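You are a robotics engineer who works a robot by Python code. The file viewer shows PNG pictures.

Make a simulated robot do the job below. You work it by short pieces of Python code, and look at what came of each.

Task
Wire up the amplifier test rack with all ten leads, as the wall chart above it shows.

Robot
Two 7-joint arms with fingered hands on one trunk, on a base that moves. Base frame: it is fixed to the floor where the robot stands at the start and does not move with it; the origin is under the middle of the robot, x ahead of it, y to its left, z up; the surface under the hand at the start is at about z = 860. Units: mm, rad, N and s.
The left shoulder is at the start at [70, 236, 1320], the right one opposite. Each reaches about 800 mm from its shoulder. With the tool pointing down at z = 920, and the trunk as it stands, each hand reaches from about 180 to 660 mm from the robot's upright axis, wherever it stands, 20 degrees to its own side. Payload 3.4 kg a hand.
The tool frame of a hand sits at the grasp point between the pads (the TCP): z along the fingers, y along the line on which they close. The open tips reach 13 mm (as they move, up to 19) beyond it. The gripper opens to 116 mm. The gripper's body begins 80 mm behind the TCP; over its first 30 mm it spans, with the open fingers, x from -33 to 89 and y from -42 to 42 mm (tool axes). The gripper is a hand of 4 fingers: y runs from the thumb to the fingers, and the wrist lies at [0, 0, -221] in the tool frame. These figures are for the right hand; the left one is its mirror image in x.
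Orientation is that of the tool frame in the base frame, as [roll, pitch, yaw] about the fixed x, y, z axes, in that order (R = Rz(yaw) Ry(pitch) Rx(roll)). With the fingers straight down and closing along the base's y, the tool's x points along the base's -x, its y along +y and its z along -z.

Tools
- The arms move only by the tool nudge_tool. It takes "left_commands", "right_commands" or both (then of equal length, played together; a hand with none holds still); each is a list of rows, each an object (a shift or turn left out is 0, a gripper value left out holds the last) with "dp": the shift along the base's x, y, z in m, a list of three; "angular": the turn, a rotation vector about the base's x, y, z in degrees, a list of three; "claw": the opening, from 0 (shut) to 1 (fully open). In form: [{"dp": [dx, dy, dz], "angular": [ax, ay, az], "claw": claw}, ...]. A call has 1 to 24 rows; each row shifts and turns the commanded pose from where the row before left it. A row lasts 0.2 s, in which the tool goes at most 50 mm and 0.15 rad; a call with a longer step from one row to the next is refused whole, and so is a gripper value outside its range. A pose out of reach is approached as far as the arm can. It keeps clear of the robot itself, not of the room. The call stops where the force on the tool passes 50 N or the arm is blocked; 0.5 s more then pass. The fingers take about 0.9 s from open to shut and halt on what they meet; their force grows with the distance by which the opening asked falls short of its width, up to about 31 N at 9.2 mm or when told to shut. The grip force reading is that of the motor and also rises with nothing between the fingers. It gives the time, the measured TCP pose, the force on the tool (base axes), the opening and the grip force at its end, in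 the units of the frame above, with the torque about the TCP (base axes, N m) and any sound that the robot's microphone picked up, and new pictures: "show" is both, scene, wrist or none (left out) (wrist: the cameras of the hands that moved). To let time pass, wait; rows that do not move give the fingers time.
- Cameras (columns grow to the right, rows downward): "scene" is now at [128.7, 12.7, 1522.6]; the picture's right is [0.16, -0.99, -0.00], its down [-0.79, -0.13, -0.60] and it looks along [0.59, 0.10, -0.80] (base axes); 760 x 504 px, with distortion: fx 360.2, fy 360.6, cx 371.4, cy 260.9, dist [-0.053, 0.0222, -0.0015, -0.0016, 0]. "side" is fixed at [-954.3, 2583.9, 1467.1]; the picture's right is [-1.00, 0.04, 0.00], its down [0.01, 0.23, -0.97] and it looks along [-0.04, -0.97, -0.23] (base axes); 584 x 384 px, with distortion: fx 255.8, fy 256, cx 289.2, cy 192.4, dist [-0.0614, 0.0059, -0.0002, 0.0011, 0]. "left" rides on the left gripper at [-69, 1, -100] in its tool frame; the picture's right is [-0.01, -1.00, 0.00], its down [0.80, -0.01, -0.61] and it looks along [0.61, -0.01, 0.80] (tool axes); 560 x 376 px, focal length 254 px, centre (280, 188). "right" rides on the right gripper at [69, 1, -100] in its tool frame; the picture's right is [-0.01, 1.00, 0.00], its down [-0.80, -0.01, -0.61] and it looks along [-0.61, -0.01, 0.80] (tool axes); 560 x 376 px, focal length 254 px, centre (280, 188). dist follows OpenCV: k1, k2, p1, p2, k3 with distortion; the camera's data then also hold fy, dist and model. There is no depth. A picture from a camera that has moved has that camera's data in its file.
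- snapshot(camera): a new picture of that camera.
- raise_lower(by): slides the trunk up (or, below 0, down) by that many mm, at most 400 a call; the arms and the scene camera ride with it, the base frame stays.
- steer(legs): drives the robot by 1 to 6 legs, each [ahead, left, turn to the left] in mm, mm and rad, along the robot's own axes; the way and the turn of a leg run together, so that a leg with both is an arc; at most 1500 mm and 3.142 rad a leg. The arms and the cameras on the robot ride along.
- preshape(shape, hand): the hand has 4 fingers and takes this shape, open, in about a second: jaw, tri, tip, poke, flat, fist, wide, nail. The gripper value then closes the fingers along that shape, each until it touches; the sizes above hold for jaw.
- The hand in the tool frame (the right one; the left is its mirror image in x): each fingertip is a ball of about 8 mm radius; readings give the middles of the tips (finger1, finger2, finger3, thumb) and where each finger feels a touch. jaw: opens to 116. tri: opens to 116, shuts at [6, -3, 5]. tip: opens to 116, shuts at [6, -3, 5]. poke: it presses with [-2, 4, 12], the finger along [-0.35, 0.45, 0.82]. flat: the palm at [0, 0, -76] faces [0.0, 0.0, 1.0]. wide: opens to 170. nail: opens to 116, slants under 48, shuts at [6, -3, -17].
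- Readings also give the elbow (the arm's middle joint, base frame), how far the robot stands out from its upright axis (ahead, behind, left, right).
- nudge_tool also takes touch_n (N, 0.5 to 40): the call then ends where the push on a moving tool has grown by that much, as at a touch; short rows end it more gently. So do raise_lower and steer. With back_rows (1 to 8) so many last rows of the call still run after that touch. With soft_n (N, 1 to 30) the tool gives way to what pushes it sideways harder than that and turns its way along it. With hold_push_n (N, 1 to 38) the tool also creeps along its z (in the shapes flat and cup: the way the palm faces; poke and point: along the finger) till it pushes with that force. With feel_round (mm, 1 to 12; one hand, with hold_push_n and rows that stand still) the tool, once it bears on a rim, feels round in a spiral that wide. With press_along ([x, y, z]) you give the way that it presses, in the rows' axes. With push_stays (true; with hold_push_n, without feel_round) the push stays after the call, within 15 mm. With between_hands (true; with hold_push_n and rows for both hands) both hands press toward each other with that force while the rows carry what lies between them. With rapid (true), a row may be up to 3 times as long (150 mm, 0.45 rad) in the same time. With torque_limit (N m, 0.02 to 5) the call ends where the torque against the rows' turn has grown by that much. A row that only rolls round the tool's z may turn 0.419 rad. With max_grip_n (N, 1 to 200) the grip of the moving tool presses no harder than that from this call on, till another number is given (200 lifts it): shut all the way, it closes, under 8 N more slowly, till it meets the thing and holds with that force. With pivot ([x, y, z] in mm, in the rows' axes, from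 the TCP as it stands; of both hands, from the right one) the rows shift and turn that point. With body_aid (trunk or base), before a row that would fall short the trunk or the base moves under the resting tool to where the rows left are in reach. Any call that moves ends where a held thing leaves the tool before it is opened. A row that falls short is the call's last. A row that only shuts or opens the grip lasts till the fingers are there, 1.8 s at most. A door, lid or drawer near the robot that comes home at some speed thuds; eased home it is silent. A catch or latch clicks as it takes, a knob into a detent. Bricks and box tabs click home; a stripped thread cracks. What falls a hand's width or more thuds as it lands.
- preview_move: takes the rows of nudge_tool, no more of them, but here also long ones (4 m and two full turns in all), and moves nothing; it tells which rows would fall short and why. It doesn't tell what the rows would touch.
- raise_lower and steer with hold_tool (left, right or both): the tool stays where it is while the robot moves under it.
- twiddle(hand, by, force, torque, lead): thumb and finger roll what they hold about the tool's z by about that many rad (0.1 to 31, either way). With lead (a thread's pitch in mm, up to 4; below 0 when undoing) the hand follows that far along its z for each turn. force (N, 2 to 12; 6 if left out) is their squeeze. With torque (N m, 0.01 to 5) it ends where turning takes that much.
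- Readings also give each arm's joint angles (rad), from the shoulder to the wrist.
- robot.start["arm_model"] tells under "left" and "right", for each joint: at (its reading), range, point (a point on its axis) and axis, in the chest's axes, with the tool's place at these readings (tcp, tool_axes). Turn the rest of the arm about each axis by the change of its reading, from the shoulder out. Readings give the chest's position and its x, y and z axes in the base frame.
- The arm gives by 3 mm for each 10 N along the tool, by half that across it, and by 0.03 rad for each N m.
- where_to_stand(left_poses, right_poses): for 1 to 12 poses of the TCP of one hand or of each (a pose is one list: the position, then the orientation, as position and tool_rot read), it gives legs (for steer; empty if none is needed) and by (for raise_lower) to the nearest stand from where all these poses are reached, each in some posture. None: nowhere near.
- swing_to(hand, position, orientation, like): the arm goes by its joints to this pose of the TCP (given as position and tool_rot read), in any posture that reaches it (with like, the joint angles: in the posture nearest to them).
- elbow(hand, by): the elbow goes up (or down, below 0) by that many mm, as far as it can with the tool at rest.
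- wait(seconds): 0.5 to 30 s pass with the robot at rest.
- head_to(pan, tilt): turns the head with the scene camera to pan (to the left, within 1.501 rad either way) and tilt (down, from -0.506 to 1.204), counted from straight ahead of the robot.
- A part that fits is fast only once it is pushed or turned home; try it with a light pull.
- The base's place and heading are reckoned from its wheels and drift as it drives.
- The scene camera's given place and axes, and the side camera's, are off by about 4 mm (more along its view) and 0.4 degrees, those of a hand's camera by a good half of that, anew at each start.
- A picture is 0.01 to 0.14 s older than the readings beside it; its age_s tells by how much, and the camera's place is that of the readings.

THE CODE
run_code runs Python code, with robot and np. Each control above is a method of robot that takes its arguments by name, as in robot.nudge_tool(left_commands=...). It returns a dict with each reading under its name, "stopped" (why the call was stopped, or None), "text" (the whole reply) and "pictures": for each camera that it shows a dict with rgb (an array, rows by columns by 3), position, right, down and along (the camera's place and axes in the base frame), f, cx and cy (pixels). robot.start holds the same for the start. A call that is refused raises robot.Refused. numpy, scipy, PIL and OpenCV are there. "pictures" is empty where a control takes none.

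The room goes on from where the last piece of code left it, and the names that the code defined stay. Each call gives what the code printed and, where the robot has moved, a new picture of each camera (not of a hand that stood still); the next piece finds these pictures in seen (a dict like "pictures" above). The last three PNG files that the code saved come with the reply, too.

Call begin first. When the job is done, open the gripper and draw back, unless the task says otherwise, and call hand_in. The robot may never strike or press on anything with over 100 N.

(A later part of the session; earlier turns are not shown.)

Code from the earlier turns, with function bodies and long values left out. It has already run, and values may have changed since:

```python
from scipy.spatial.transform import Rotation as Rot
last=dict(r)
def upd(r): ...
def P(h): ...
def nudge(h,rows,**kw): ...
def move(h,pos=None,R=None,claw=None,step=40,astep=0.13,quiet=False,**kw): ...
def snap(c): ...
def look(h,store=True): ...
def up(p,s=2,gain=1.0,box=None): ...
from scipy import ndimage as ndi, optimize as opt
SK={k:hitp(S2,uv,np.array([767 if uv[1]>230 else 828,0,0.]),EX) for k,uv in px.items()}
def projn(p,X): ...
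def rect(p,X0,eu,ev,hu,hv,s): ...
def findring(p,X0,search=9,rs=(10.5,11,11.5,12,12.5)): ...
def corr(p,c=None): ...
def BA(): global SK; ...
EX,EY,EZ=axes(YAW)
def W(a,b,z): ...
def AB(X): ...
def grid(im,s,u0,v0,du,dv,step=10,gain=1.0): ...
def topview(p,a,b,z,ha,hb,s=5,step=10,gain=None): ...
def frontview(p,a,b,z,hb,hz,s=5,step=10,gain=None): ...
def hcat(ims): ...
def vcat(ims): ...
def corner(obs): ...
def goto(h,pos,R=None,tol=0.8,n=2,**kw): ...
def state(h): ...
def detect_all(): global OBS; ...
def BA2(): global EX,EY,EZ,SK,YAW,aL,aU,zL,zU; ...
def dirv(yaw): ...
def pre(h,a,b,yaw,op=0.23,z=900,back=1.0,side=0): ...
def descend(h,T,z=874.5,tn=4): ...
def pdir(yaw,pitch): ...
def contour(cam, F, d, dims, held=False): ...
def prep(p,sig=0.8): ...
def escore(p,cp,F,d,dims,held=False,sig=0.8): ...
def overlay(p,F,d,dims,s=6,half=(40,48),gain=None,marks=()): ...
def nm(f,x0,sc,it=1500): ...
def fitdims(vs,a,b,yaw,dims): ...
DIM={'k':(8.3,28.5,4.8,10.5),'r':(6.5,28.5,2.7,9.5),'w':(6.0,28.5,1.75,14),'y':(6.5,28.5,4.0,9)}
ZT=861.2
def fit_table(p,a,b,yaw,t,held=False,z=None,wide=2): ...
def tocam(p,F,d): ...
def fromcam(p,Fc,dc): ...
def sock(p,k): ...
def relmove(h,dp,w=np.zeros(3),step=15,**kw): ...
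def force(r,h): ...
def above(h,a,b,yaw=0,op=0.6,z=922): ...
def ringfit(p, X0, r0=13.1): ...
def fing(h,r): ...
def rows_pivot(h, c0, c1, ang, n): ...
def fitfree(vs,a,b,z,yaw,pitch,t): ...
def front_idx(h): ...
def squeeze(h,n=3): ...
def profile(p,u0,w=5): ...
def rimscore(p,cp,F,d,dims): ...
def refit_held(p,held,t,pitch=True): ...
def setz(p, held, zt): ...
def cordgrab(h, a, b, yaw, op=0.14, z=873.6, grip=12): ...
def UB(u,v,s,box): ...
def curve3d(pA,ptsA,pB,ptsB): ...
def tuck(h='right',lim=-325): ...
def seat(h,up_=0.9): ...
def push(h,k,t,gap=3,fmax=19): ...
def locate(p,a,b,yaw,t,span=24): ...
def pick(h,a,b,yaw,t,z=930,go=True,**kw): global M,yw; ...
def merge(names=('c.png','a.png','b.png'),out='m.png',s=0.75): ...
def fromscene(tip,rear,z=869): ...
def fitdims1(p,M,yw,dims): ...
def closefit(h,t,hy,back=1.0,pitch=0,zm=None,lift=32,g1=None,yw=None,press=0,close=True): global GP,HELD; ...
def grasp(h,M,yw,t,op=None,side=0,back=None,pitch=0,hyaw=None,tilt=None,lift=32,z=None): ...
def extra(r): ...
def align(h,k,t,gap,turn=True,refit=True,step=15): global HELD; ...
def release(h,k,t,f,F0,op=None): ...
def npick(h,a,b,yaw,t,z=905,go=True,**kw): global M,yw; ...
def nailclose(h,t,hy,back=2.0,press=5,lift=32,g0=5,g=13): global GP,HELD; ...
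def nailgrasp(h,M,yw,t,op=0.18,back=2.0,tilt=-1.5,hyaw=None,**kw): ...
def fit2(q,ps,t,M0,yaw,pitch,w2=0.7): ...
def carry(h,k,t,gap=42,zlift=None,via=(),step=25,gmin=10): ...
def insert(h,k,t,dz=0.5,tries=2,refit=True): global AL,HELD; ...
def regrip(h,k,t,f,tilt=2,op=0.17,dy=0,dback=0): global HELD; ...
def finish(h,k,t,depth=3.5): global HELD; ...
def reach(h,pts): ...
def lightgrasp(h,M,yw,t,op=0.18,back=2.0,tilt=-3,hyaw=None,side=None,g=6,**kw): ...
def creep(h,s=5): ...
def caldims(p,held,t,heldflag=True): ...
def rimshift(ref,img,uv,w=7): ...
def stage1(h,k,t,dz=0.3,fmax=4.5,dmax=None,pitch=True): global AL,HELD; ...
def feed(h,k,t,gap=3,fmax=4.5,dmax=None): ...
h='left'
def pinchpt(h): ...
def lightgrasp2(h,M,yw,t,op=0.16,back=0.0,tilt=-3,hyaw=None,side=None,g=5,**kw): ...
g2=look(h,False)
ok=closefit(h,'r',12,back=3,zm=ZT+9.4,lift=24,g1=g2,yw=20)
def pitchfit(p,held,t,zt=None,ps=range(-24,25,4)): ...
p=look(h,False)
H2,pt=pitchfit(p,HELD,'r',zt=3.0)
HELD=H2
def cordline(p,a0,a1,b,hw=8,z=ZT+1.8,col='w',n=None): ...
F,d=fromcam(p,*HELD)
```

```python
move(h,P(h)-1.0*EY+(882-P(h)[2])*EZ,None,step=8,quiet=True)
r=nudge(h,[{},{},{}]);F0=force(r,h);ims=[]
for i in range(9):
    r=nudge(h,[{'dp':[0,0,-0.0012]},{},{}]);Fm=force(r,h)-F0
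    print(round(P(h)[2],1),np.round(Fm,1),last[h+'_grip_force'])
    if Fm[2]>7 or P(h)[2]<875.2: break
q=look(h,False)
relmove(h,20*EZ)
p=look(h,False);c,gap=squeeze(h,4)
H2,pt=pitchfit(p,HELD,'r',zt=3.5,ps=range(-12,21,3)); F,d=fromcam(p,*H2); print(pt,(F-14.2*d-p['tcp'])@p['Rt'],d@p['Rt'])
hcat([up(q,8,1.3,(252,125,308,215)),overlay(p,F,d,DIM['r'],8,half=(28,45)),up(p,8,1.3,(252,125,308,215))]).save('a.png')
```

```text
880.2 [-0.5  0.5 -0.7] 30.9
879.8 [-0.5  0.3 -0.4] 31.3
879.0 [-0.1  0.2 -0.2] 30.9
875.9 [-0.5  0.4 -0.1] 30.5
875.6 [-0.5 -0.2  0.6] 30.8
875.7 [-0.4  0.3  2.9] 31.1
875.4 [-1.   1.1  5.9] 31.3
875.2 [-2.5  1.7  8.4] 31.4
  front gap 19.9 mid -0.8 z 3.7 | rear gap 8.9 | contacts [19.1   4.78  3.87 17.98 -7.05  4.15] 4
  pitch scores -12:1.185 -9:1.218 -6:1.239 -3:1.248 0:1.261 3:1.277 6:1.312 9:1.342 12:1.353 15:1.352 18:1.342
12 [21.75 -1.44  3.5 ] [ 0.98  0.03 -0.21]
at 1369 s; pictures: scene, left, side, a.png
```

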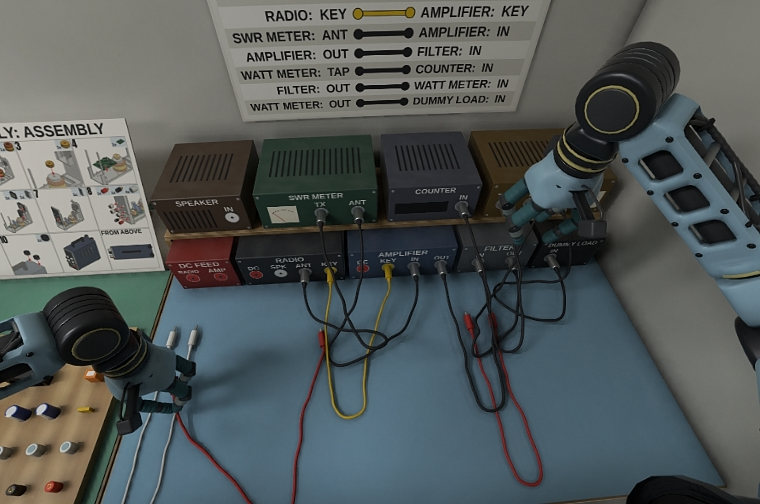

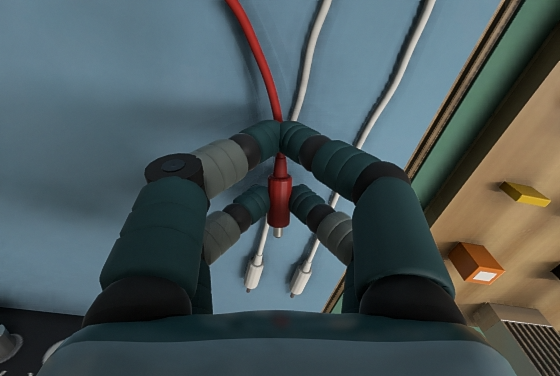

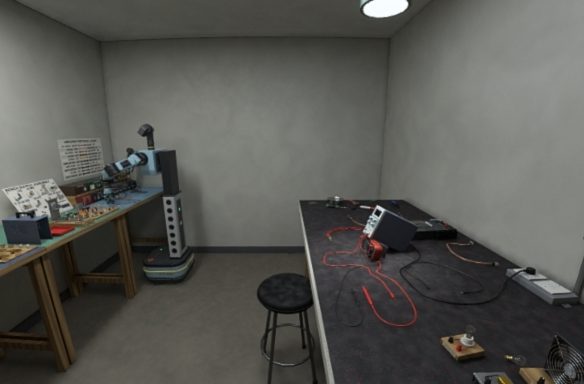

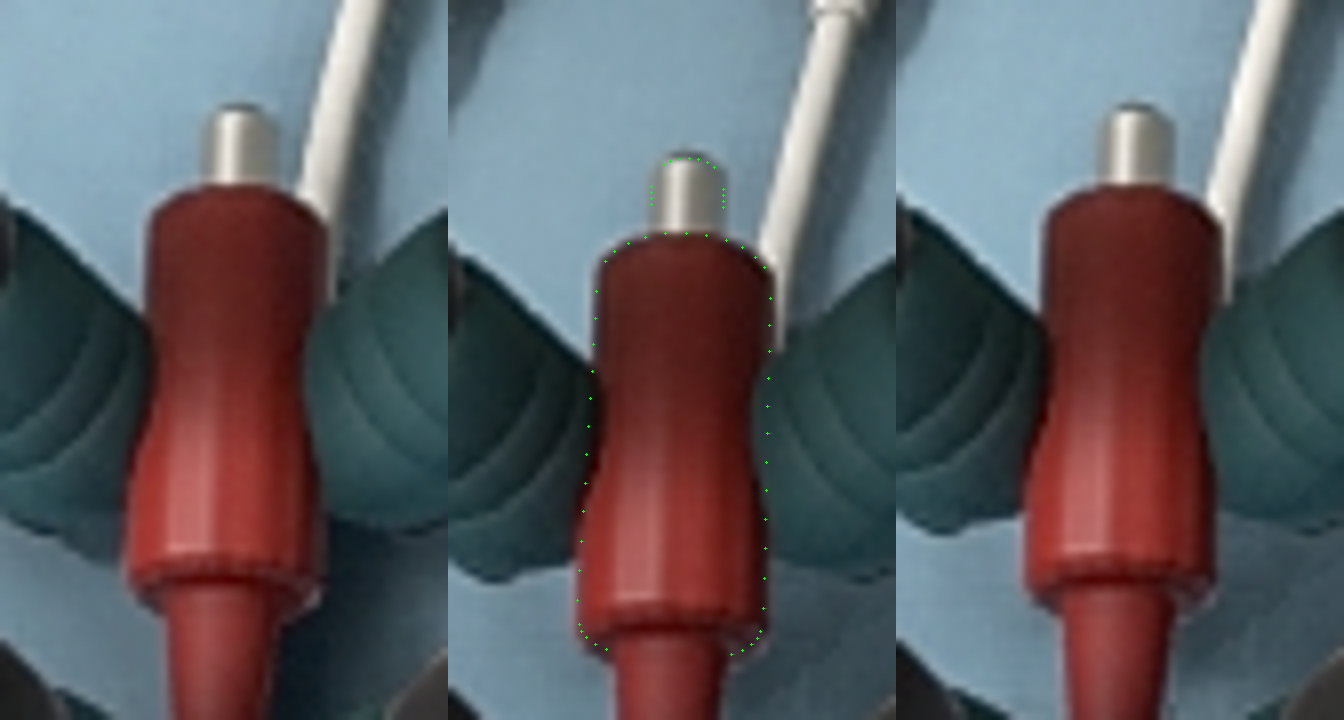

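```python
HELD=H2; k='FEED_AMP'; t='r'
ok=carry(h,k,t,zlift=912); print(ok)
a1=align(h,k,t,22,refit=False); a2=align(h,k,t,16,refit=False)
q=look(h,False); ps=snap('scene'); F,d=fromcam(q,*HELD); S=ringfit(q,SK[k])[0]; print(AB(S),AB(SK[k]),AB(F+9.05*d-S))
hcat([overlay(q,F,d,DIM[t],5,half=(40,50),marks=[S]),overlay(ps,F,d,DIM[t],8,half=(45,40))]).save('a.png'); state(h)
```

```text
left ab [680.13 368.98 905.8 ] rotErr [ 0.24 11.92  1.9 ] F [ 0.2  0.  -0.1] w 0.0 g 31.1 elb [478.7, 509.6, 1162.7] 
  shift on the way 0 9
False
  align [-43.3  -0.5  -0.4] [1.1 0.1]  [ 0.1 -0. ]
  align [-20.4   0.6  -2.2] [0.7 1.2]  [ 0.2 -0.1]
[766.8  370.8  896.96] [766.8  371.76 896.8 ] [-16.43   0.31   0.86]
Traceback (most recent call last):
  File "code106", line 5, in <module>
    hcat([overlay(q,F,d,DIM[t],5,half=(40,50),marks=[S]),overlay(ps,F,d,DIM[t],8,half=(45,40))]).save('a.png'); state(h)
                                                         ~~~~~~~^^^^^^^^^^^^^^^^^^^^^^^^^^^^^^
  File "code19", line 38, in overlay
    I=up(p,s,gain or(1.6 if p['hand']=='right' else 1.2),box);dr=ImageDraw.Draw(I)
                            ~^^^^^^^^
KeyError: 'hand'
at 1378 s; pictures: scene, left, side
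```

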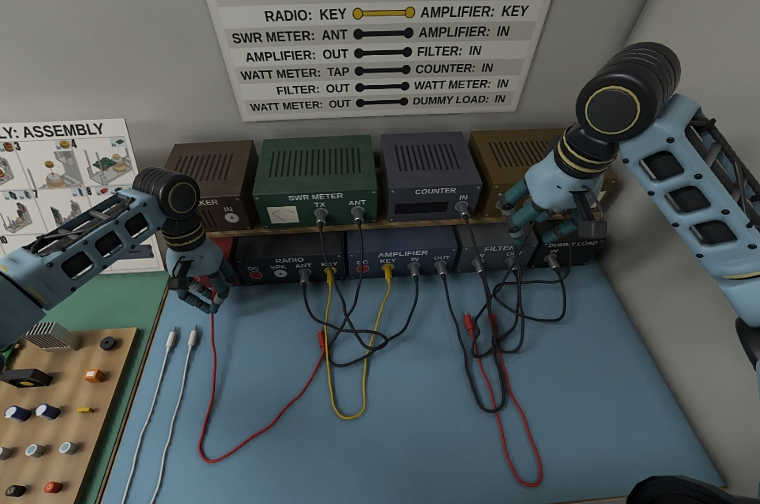

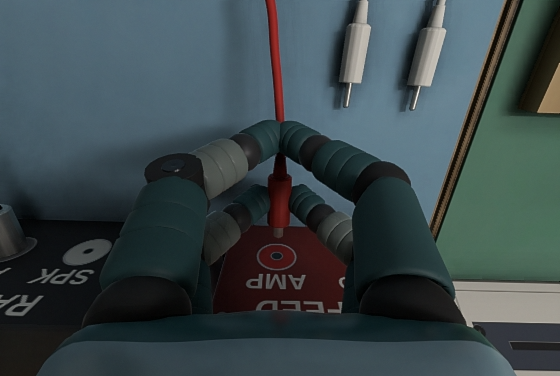

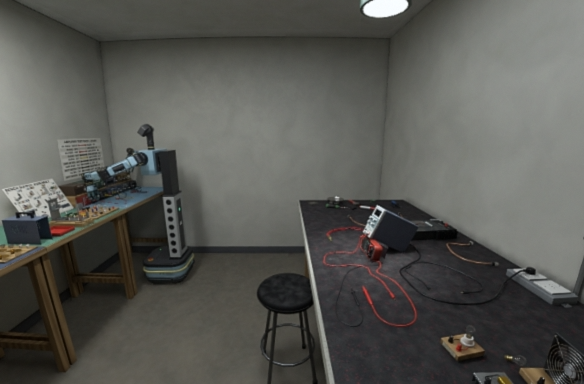

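```python
H3,pt=pitchfit(q,HELD,'r',ps=range(3,21,3)); F3,d3=fromcam(q,*H3); print(AB(F3+9.05*d3-S),AB(d3))
hcat([overlay(q,F,d,DIM[t],8,half=(35,50),marks=[S],gain=2.0),up(q,8,2.0,(245,95,315,205))]).save('a.png'); state(h)
```

```text
pitch scores 3:1.152 6:1.183 9:1.227 12:1.271 15:1.305 18:1.296
[-16.85   0.38   2.21] [ 1.   -0.    0.05]
left ab [707.12 369.98 906.3 ] rotErr [ 0.39 11.97  1.55] F [ 0.5  0.3 -0.3] w 0.0 g 31.1 elb [493.9, 492.6, 1163.6]
at 1378 s; pictures: a.png
```

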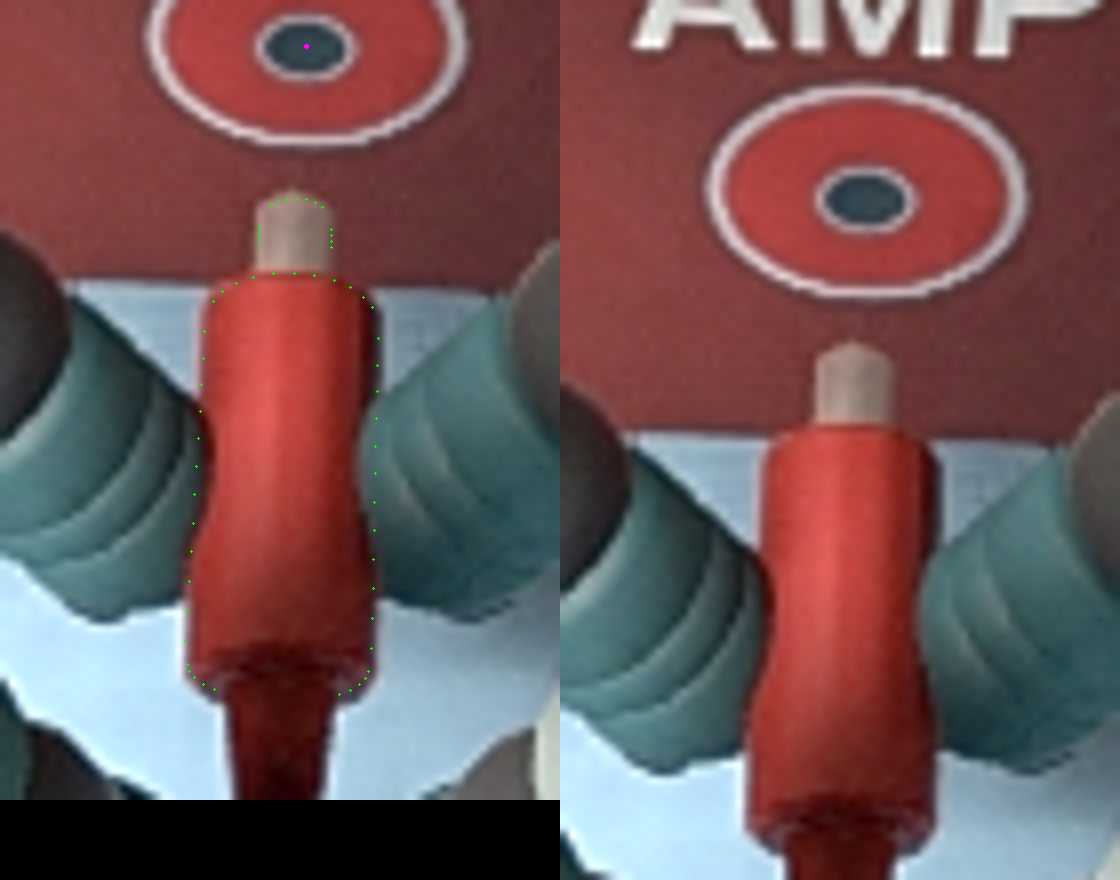

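```python
HELD=H3
def near(h,k,t,dz=0.0):
    a3=align(h,k,t,3,turn=False,refit=False)
    q0=look(h,False);S=ringfit(q0,SK[k])[0];F,d=fromcam(q0,*HELD);e=AB(F+DIM[t][3]*d-S);print('  near',e)
    if np.abs(e[1:]).max()<3: relmove(h,-e[1]*EY+(dz-np.clip(e[2],-1,1)*0.5)*EZ)
    return overlay(q0,F,d,DIM[t],6,half=(36,32),gain=1.8,marks=[S])
I0=near(h,k,t)
out=feed(h,k,t,3,7,5.5); hcat([I0,out[-1]]).save('b.png'); state(h)
```

```text
align [-16.8   0.4   2.3] [-1.   0.1]  [0. 0.]
  near [-1.9  -0.62 -0.65]
  feed force -1.7:-0.1(0,0) -0.5:-0.1(-0,-0) 0.8:-0.4(-0,-0) 1.9:-0.2(0,-0) 2.1:1.9(-0,-0) 2.8:3.2(-0,0)[0,-1] 2.5:6.3(0,-0)[0,-1] 2.6:8.7(0,-0)[0,-1]
  tip-socket [ 3.71  0.01 -1.25]
left ab [727.82 370.29 904.7 ] rotErr [ 0.33 12.2   1.61] F [-9.9  0.6 -0.6] w 0.0 g 31.2 elb [506.9, 469.2, 1165.5]
at 1389 s; pictures: scene, left, side, b.png
```

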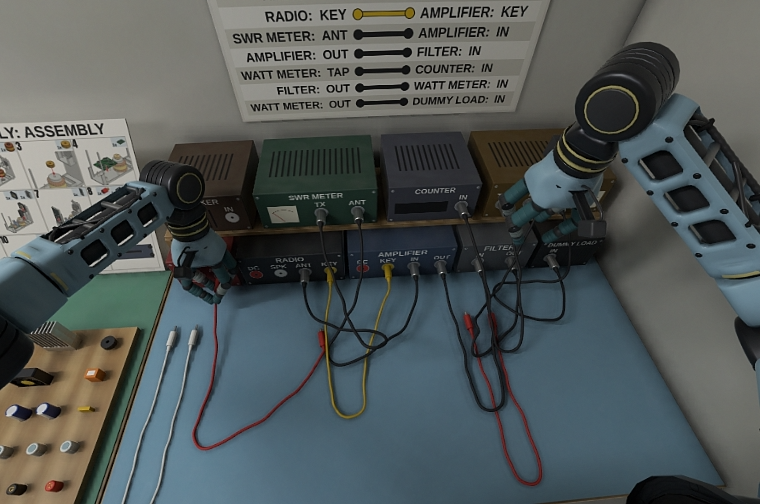

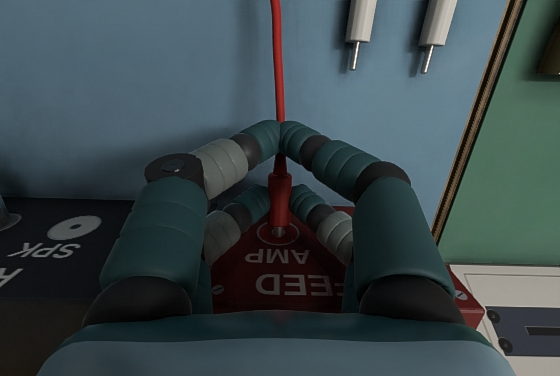

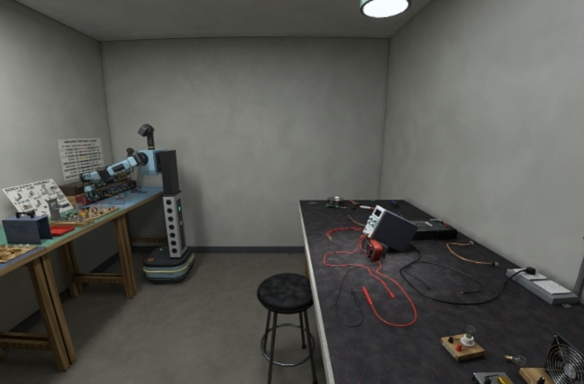

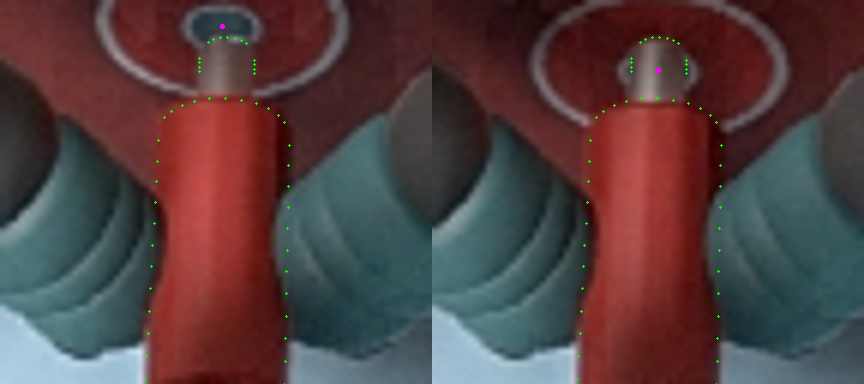

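```python
qc=look(h,False); S=ringfit(qc,SK[k])[0]; print(ringfit(qc,SK[k])[1:],AB(S))
relmove(h,-9*EX); qb=look(h,False)
cp=corr(qc);F,d=fromcam(qc,*HELD);tip=F+9.05*d;v=tip-cp['position'];T=cp['position']+v*((S-cp['position'])@EX)/(v@EX);print(AB(T-S))
for pt in range(-6,19,3):
    def mk(x):
        dd=pdir(x[2],pt); tp=T+x[0]*EY+x[1]*EZ; return tp-9.05*dd,dd
    r=min((nm(lambda x:-escore(qc,cp,*mk(x),DIM[t],True),[0,z0,0],[.5,.7,1.5],150) for z0 in(-1,0,1)),key=lambda r:r.fun)
    F2,d2=mk(r.x); Ft=(F2-qc['tcp'])@qc['Rt'];dt=d2@qc['Rt'];s_=(19-Ft[0])/dt[0]
    print(pt,round(-r.fun,3),np.round(r.x,2),'pinch from front',round(-s_,1),'axis at pinch',np.round(Ft+s_*dt,1))
hcat([up(qc,10,2.0,(250,120,310,205)),up(qb,10,2.0,(250,120,310,205))]).save('a.png'); state(h)
```

```text
(np.float64(12.632937491940574), np.float64(0.13713752105895244)) [766.8  372.96 897.7 ]
[-0.   -0.06  3.94]
-6 1.073 [ 1.06 -2.38  1.97] pinch from front 11.4 axis at pinch [19.  -2.4 -0.7]
-3 1.1 [ 1.03 -1.38  1.93] pinch from front 11.3 axis at pinch [19.  -2.4 -0.6]
0 1.096 [ 0.8  -0.44  1.55] pinch from front 11.3 axis at pinch [19.  -2.3 -0.5]
3 1.067 [-0.63  0.34 -1.11] pinch from front 11.4 axis at pinch [19.  -1.8 -0.2]
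6 1.027 [-0.53  0.89 -1.05] pinch from front 11.6 axis at pinch [19.  -1.9  0.3]
9 0.991 [-0.5   1.63 -1.  ] pinch from front 11.8 axis at pinch [19.  -1.9  0.7]
12 0.968 [-0.41  2.98 -0.87] pinch from front 12.0 axis at pinch [19.  -2.   0.5]
15 0.962 [-0.4   3.38 -0.85] pinch from front 12.4 axis at pinch [19.  -2.   1.3]
18 0.958 [-0.41  5.01 -0.79] pinch from front 12.7 axis at pinch [19.  -2.   0.8]
left ab [720.12 369.96 904.  ] rotErr [ 0.28 12.03  1.56] F [-0.4  0.2 -0.1] w 0.0 g 30.9 elb [501.9, 478.8, 1162.8]
at 1391 s; pictures: scene, left, side, a.png
```

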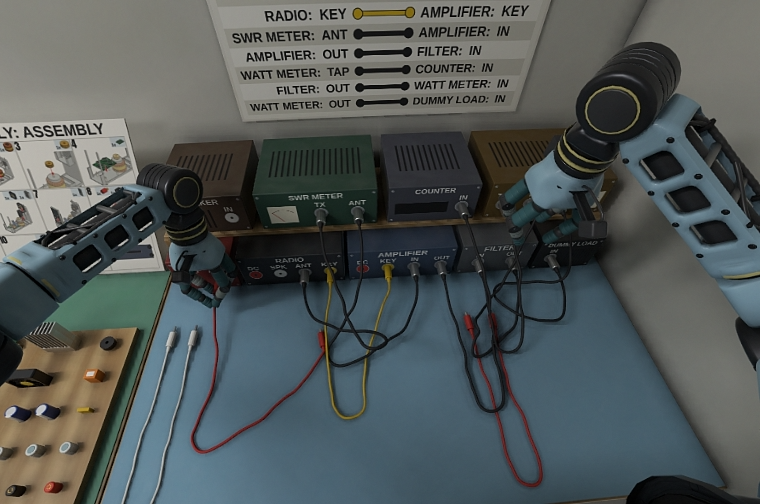

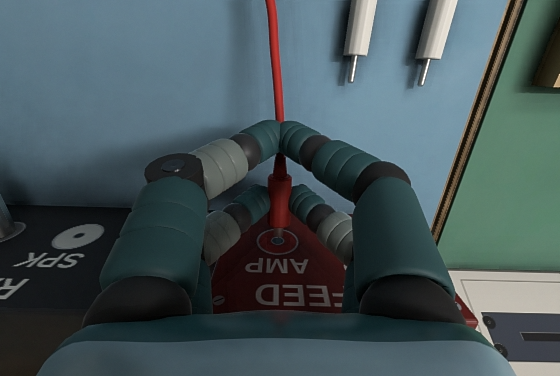

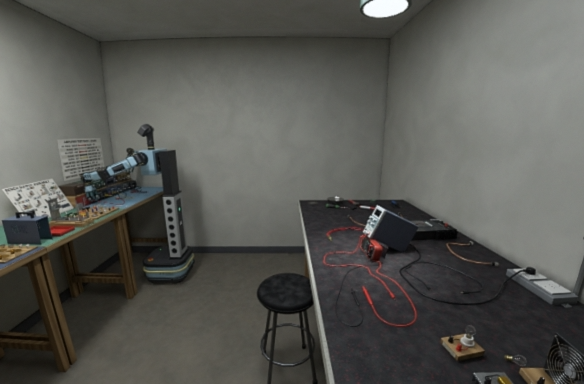

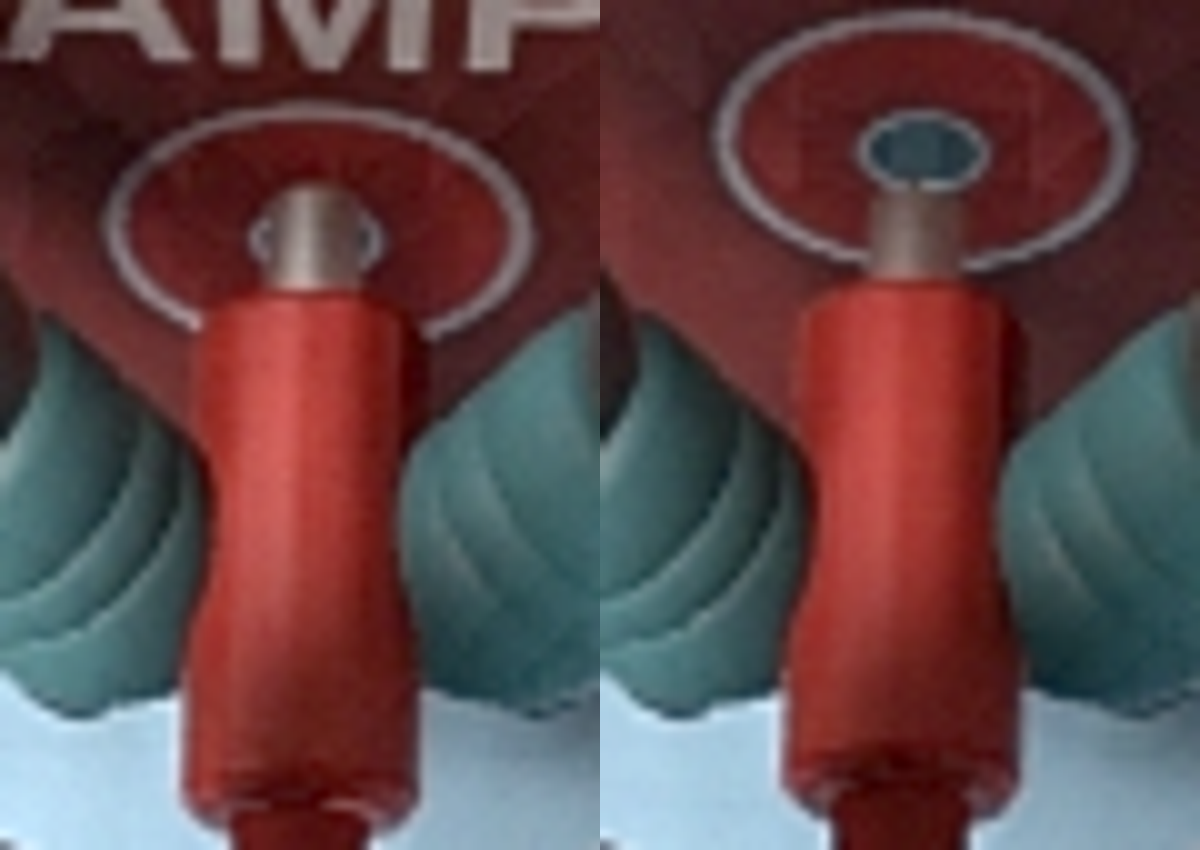

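```python
dd=pdir(0,-1); HELD=tocam(qc,T-0.5*EZ-9.05*dd,dd)
F,d=fromcam(qb,*HELD);Sb=ringfit(qb,SK[k])[0];e=AB(F+9.05*d-Sb);print(e)
relmove(h,-e[1]*EY-e[2]*EZ+(-3-e[0])*EX)
q0=look(h,False);S=ringfit(q0,SK[k])[0];F,d=fromcam(q0,*HELD);e=AB(F+9.05*d-S);print(e)
out=feed(h,k,t,-e[0],7,5.5); hcat([overlay(q0,F,d,DIM[t],6,half=(36,32),gain=1.8,marks=[S]),out[-1]]).save('b.png'); state(h)
```

```text
[-7.26  0.07  4.72]
[-1.96  0.47 -0.44]
  feed force -1.2:0.9(-1,0) -0.5:2.0(-1,0) 0.1:3.4(-0,0) 0.3:5.7(-1,-0)[0,-1] 0.4:7.9(0,-0)[0,-1]
  tip-socket [ 2.07 -0.14 -1.08]
left ab [728.81 370.41 900.7 ] rotErr [ 0.3  11.86  1.33] F [-8.1  0.5 -0.9] w 0.0 g 30.3 elb [509.2, 470.5, 1162.8]
at 1400 s; pictures: scene, left, side, b.png
```

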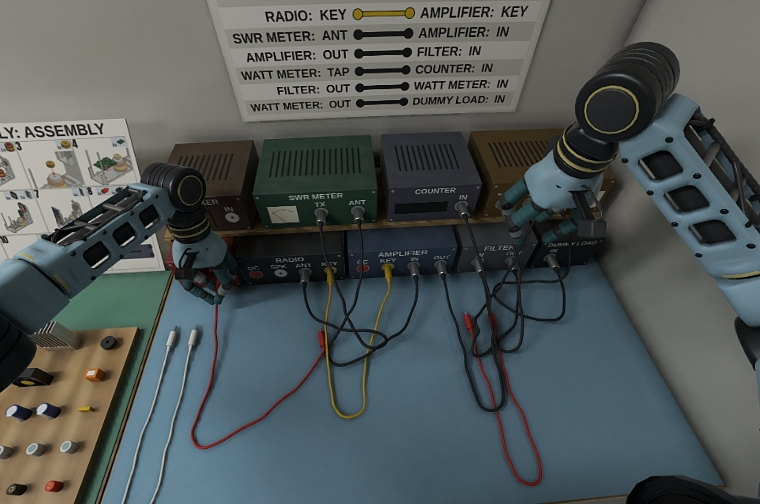

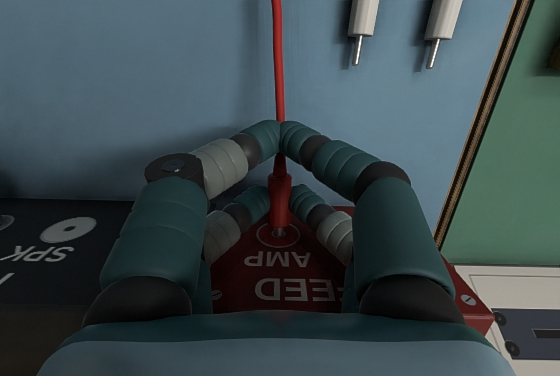

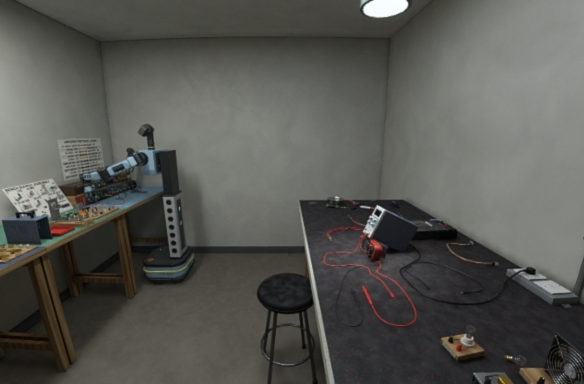

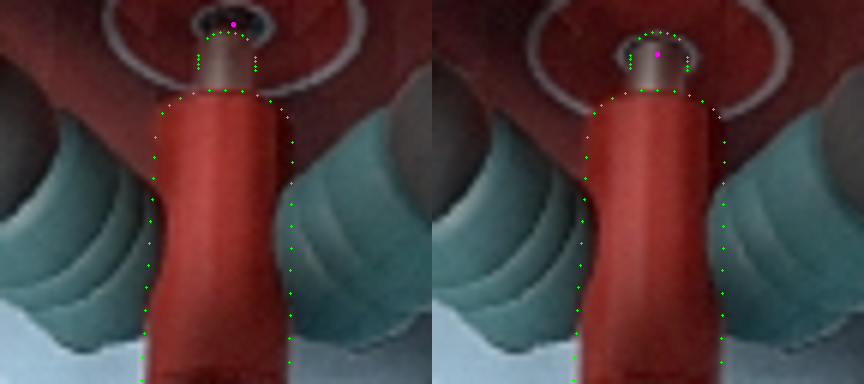

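```python
def ft(h,n=4):
    Fs=[];Ts=[]
    for i in range(n):
        r=upd(robot.wait(seconds=0.5));Fs.append(force(r,h));Ts.append(r[h+'_torque'])
    return np.mean(Fs,0),np.mean(Ts,0),r
F1,T1,r=ft(h); print(F1,T1,r.get(h+'_touch')); print(r['text'])
q1=look(h,False)
up(q1,12,2.2,(255,120,305,175)).save('a.png')
```

```text
[-8.69  0.69  0.02] [-0.01 -0.22 -0.08] [None, [18.4, 4.8, 3.9], [17.5, -7.0, 3.8], None]
time_s: 1402.0
left_position: [739.4, 348.8, 900.7]
left_tool_rot: [-3.14, 0.207, -0.006]
left_wrist_force: [-9.1, 0.2, 0.2]
left_mean force: [-8.58, 0.6, -0.07]
left_torque: [-0.02, -0.23, -0.09]
left_width: 0.0
left_grip_force: 31.4
left_shape: jaw
left_fingertips: [[-19.6, 4.4, 5.4], [18.6, 9.2, 3.8], [18.7, -10.7, 3.6], [-18.6, -4.5, 3.7]]
left_touch: [-, [18.4, 4.8, 3.9], [17.5, -7.0, 3.8], -]
left_joint angles: [1.122, 0.588, -1.262, 1.127, 1.312, -1.635, -1.077]
left_elbow: [509.2, 470.5, 1162.8]
right_position: [675.0, -172.7, 1090.8]
right_tool_rot: [3.141, 0.173, 3.116]
right_wrist_force: [-0.3, -1.4, 0.3]
right_mean force: [0.05, -0.12, 0.08]
right_torque: [0.02, 0.0, 0.0]
right_width: 29.1
right_grip_force: 0.0
right_shape: jaw
right_fingertips: [[18.4, 22.1, 5.1], [-18.8, 22.4, 5.0], [-19.0, -21.6, 4.3], [19.4, -22.6, 3.2]]
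right_joint angles: [0.819, 0.922, -0.504, 2.025, 1.189, -1.991, -0.813]
right_elbow: [431.1, -341.6, 1155.5]
trunk travel left (down, up): [-766.0, 174.0]
robot x, y, heading: [212.7, 106.1, 0.002]
stands out: [624.0, 263.0, 436.0, 524.0]
chest position: [215.9, 103.6, 1260.4]
chest axes: [[1.0, -0.0006, -0.0011], [0.0006, 1.0, 0.0001], [0.0011, -0.0001, 1.0]]
head pan, tilt: [-0.101, 0.902]
at 1402 s; pictures: scene, side, a.png
```

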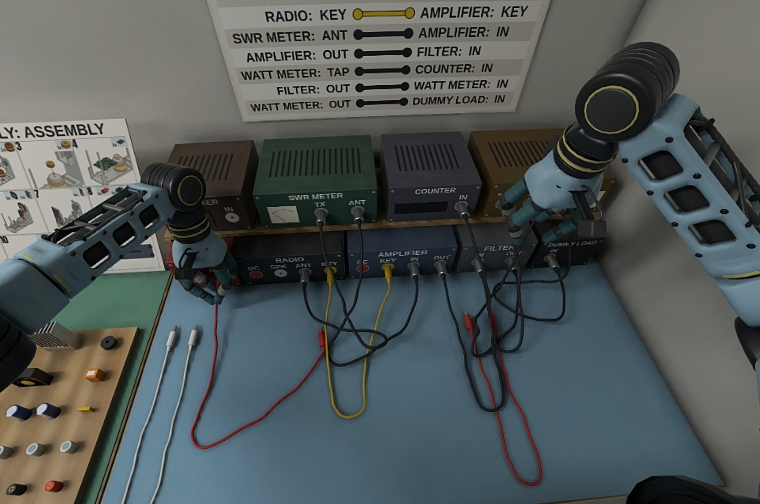

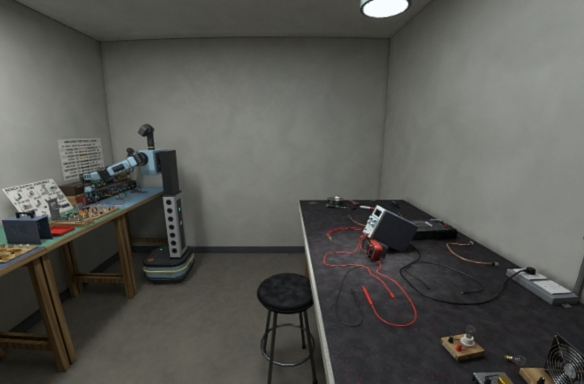

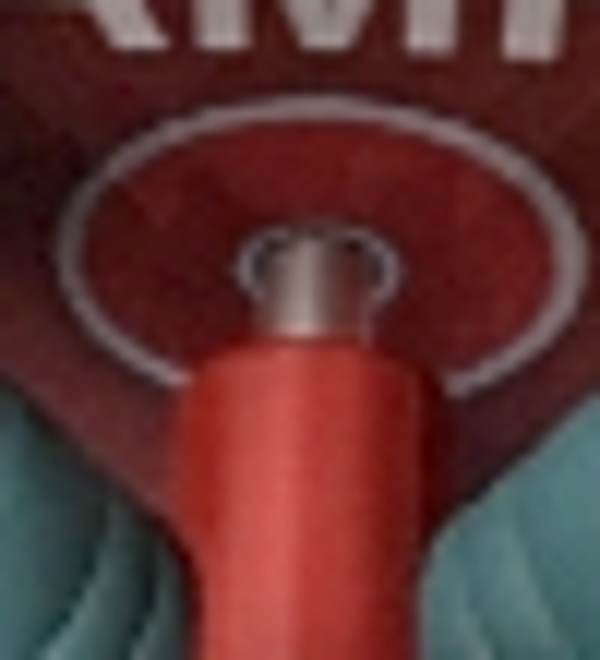

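```python
relmove(h,-7*EX)
q=look(h,False);F,d=fromcam(q,*HELD);tip=F+9.05*d
w=-EY*np.radians(8)
tip2=q['tcp']+Rot.from_rotvec(w).apply(tip-q['tcp'])
relmove(h,tip-tip2,w,step=2)
q0=look(h,False);S=ringfit(q0,SK[k])[0];F,d=fromcam(q0,*HELD);e=AB(F+9.05*d-S);print(e); state(h)
relmove(h,-e[1]*EY-e[2]*EZ*0.7)
F0_,T0_,_=ft(h,2); print(F0_,T0_)
out=feed(h,k,t,-e[0],6,5.5); F1,T1,r=ft(h,2); print(F1,T1)
q1=look(h,False)
hcat([overlay(q0,F,d,DIM[t],6,half=(36,32),gain=1.8,marks=[S]),out[-1],up(q1,10,2.2,(255,120,305,175))]).save('b.png'); state(h)
```

```text
[-2.96 -0.18  0.17]
left ab [725.63 369.82 895.8 ] rotErr [-0.08  4.24  1.58] F [-0.2  0.  -0.4] w 0.0 g 31.1 elb [486.1, 497.6, 1156.9] 
[-0.28  0.01 -0.03] [-0.01  0.    0.01]
  feed force -1.8:0.2(0,0) -0.6:0.1(-0,0) 0.1:1.3(-1,-0) 0.3:3.4(-1,-0)[0,-1] 0.5:5.6(-1,-0)[0,-1] 0.6:8.0(-1,-1)[0,-2]
  tip-socket [ 1.55  0.34 -1.07]
[-8.77 -1.37 -1.33] [ 0.    0.04 -0.06]
left ab [729.11 370.62 894.1 ] rotErr [0.04 4.53 1.46] F [-8.6 -0.9 -1.4] w 0.0 g 31.1 elb [490.0, 491.3, 1157.6]
at 1416 s; pictures: scene, left, side, b.png
```

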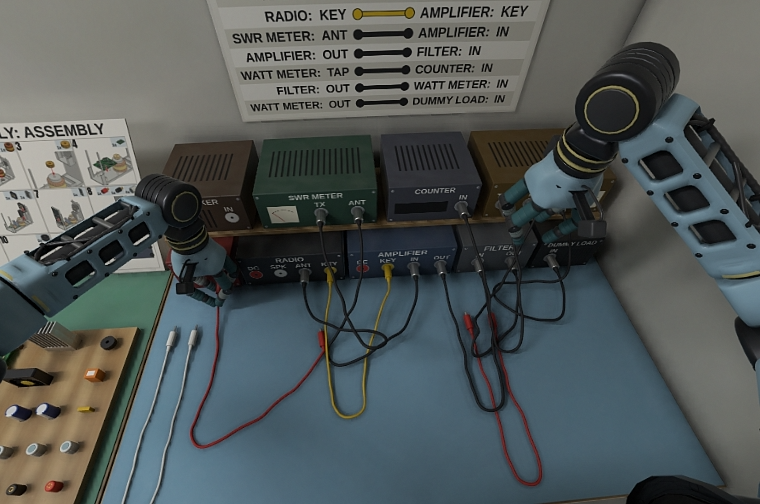

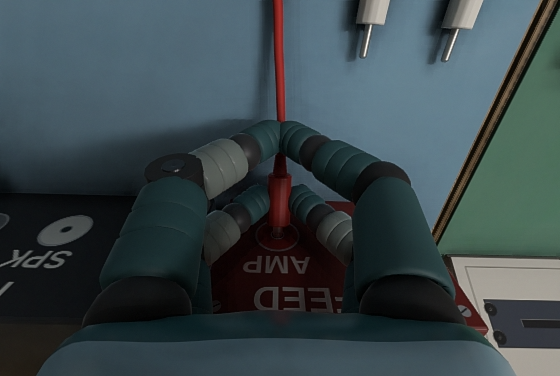

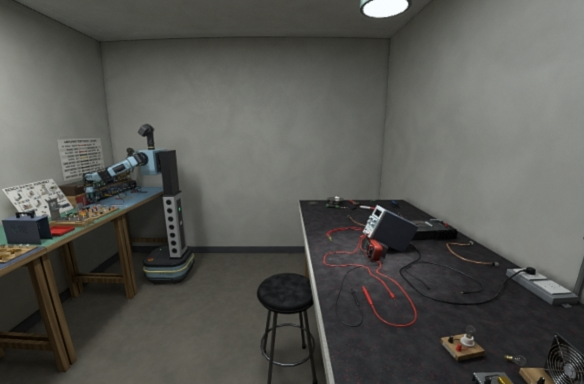

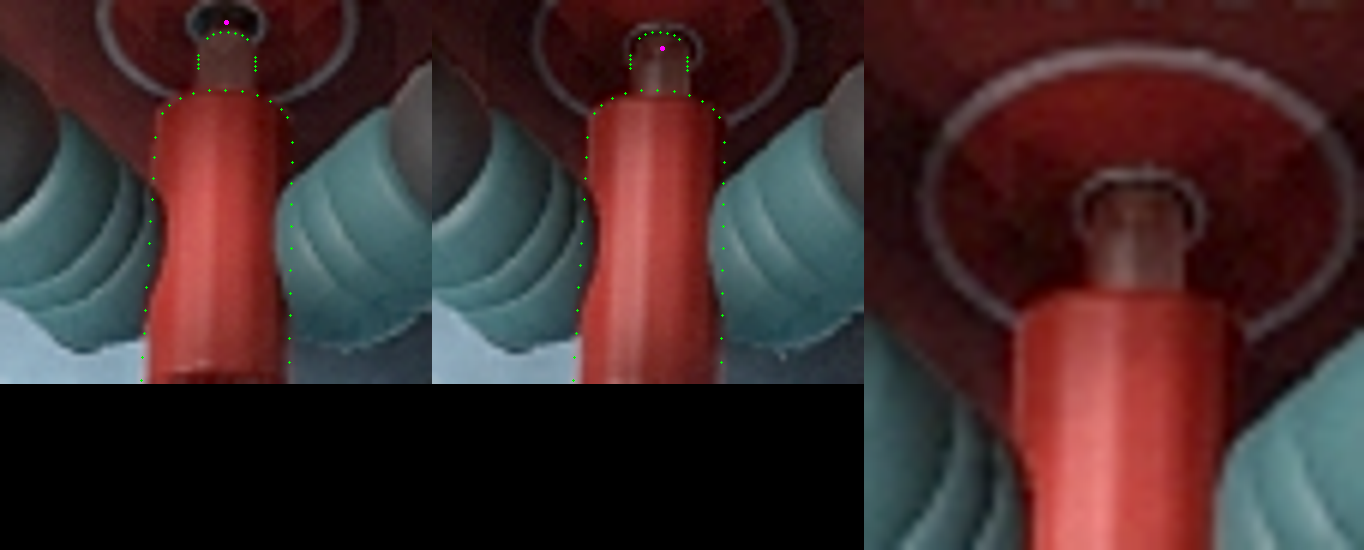

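```python
relmove(h,-2.0*EX)
p0=P(h).copy()
r=nudge(h,[{}]*10,hold_push_n=10,feel_round=2.5,press_along=EX.tolist(),show='wrist')
print([l for l in r['text'].split('\n') if not l.startswith(('right','left_joint','left_finger','chest','head','stands','trunk','robot'))])
print(AB(P(h)-p0))
F1,T1,r=ft(h,2); print(F1,T1)
q1=look(h,False)
hcat([up(q1,10,2.2,(245,120,315,205))]).save('b.png'); state(h)
```

```text
>> the left tool went since the first touch: [1.3, -2.6, -0.5]
['time_s: 1433.5', 'left_position: [739.7, 346.5, 894.4]', 'left_tool_rot: [-3.141, 0.078, 0.001]', 'left_wrist_force: [-8.9, 2.7, -1.1]', 'left_mean force: [-6.24, 1.59, -0.66]', 'left_torque: [-0.03, 0.07, 0.08]', 'left_width: 0.0', 'left_grip_force: 31.0', 'left_shape: jaw', 'left_touch: [-, [18.2, 5.1, 4.0], [18.8, -7.0, 3.9], -]', 'left_elbow: [490.8, 492.4, 1156.5]', "left joints allow a turn about the tool's z of: [1.92, -4.712]", 'the left tool went since the first touch: [1.3, -2.6, -0.5]']
[ 0.77 -2.48 -0.5 ]
[-8.93  2.49 -0.43] [0.01 0.04 0.11]
left ab [729.28 368.13 894.4 ] rotErr [0.1  4.47 1.74] F [-8.6  2.9  0.1] w 0.0 g 30.7 elb [490.8, 492.4, 1156.5]
at 1435 s; pictures: scene, side, b.png
```

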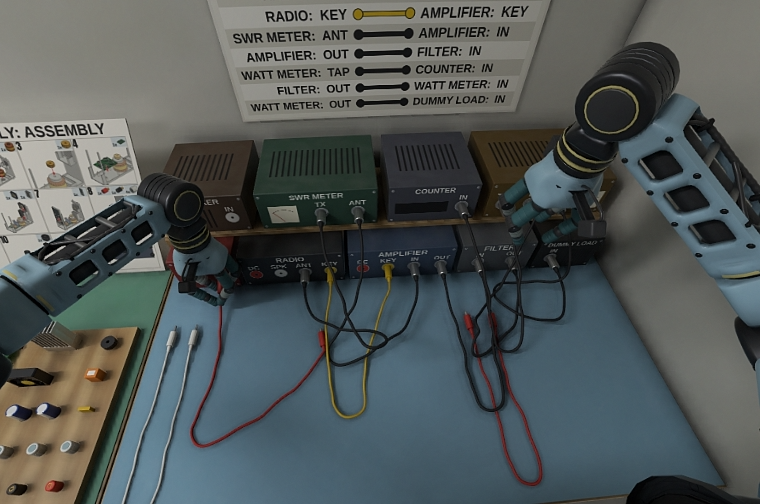

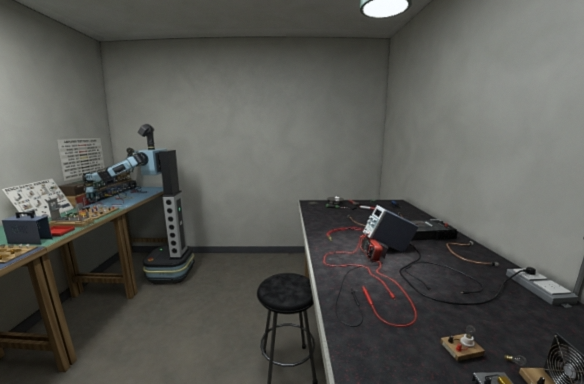

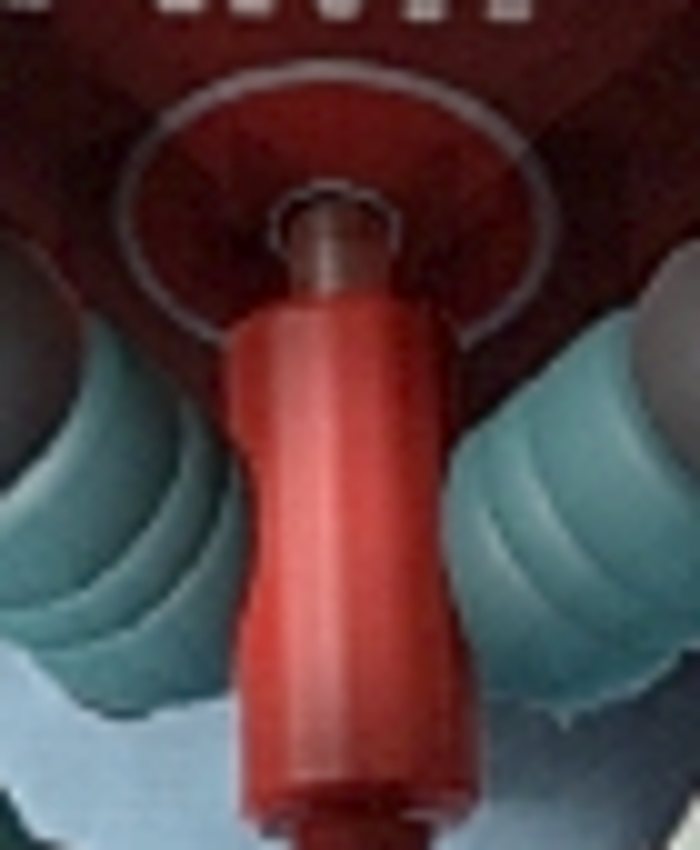

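```python
relmove(h,2.2*EY-1.0*EX)
ims=[]
for i in range(4):
    r=nudge(h,[{'dp':[0,0,0.00075]},{'dp':[0,0,0.00075]},{},{},{}]);Fm=force(r,h)
    q=look(h,False);ims.append(up(q,6,2.2,(250,120,310,215)))
    print(np.round(AB(P(h)),1),np.round(Fm,1),np.round(r[h+'_torque'],2),last[h+'_grip_force'])
    if Fm[0]>-2: break
hcat(ims).save('b.png')
```

```text
[729.3 369.7 895.9] [-6.6 -0.3 -2.6] [-0.01  0.1   0.01] 31.7
[729.  368.2 896.5] [-7.1 -1.  -4.4] [ 0.    0.16 -0.03] 31.4
[728.5 368.6 898.1] [-6.2 -0.4 -5.6] [-0.03  0.2   0.  ] 31.2
[730.2 368.5 899.5] [-5.7 -0.2 -5.9] [0.02 0.27 0.04] 30.9
at 1443 s; pictures: scene, left, side, b.png
```

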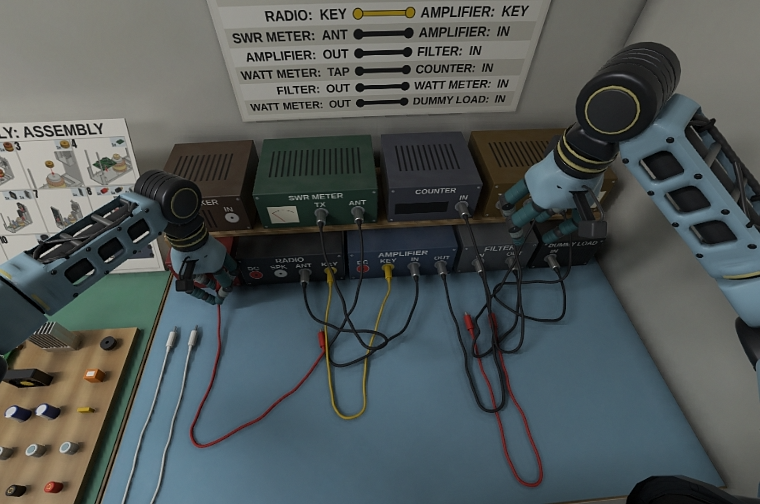

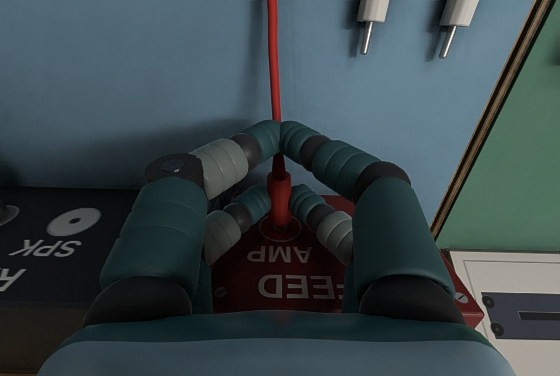

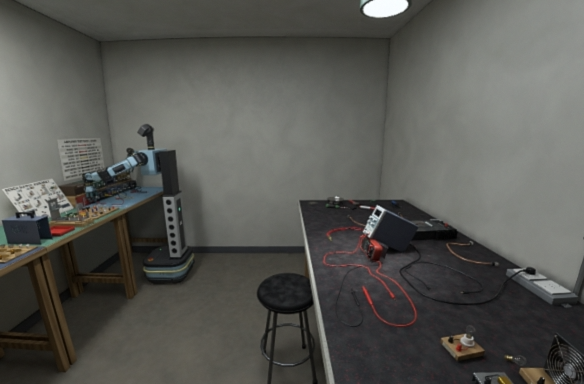

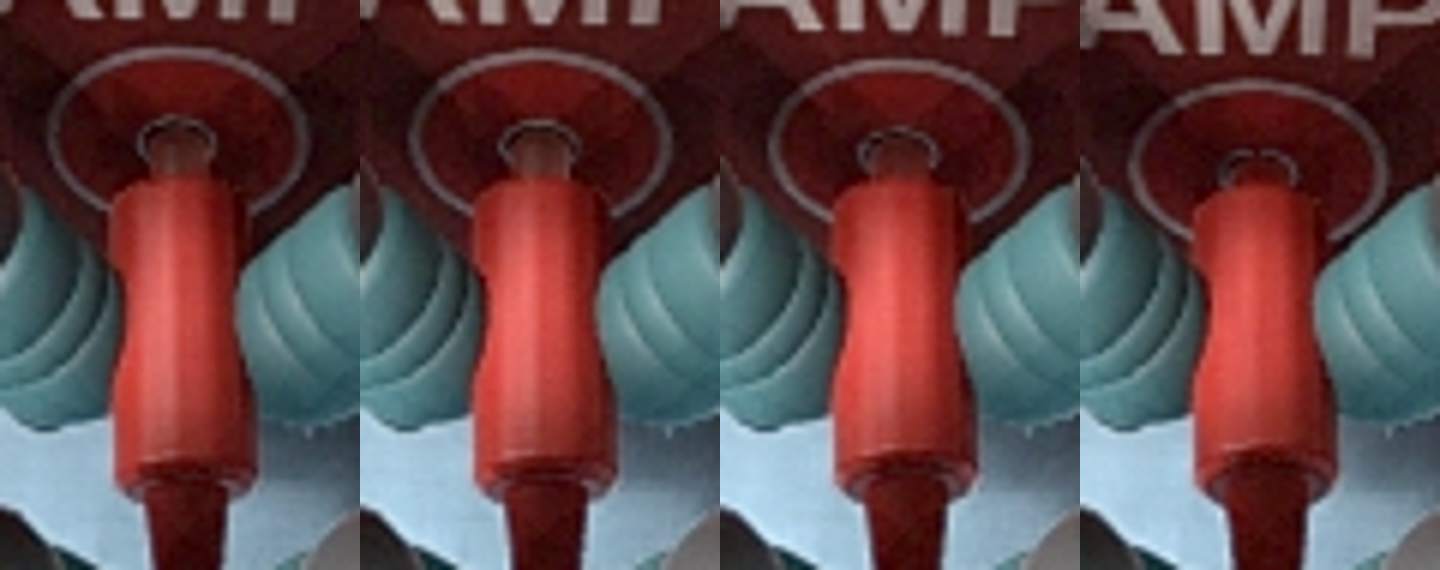

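```python
ims=[]
for i in range(3):
    r=nudge(h,[{'dp':((0.5*EZ+0.5*EX)/1000).tolist()}]*2+[{},{},{}]);Fm=force(r,h)
    q=look(h,False);ims.append(up(q,6,2.2,(250,120,310,215)))
    print(np.round(AB(P(h)),1),np.round(Fm,1),np.round(r[h+'_torque'],2),last[h+'_grip_force'],'heard' in r['text'])
    if Fm[0]<-10: break
hcat(ims).save('b.png')
```

```text
[731.  367.3 900.5] [-3.6  0.2 -0.6] [0.01 0.2  0.03] 31.3 False
[731.9 368.  901.2] [-5.1  0.  -4.4] [0.01 0.18 0.03] 31.0 False
[732.6 368.7 902.2] [-6.   0.  -5.5] [-0.03  0.24  0.05] 31.5 False
at 1457 s; pictures: scene, side, b.png
```

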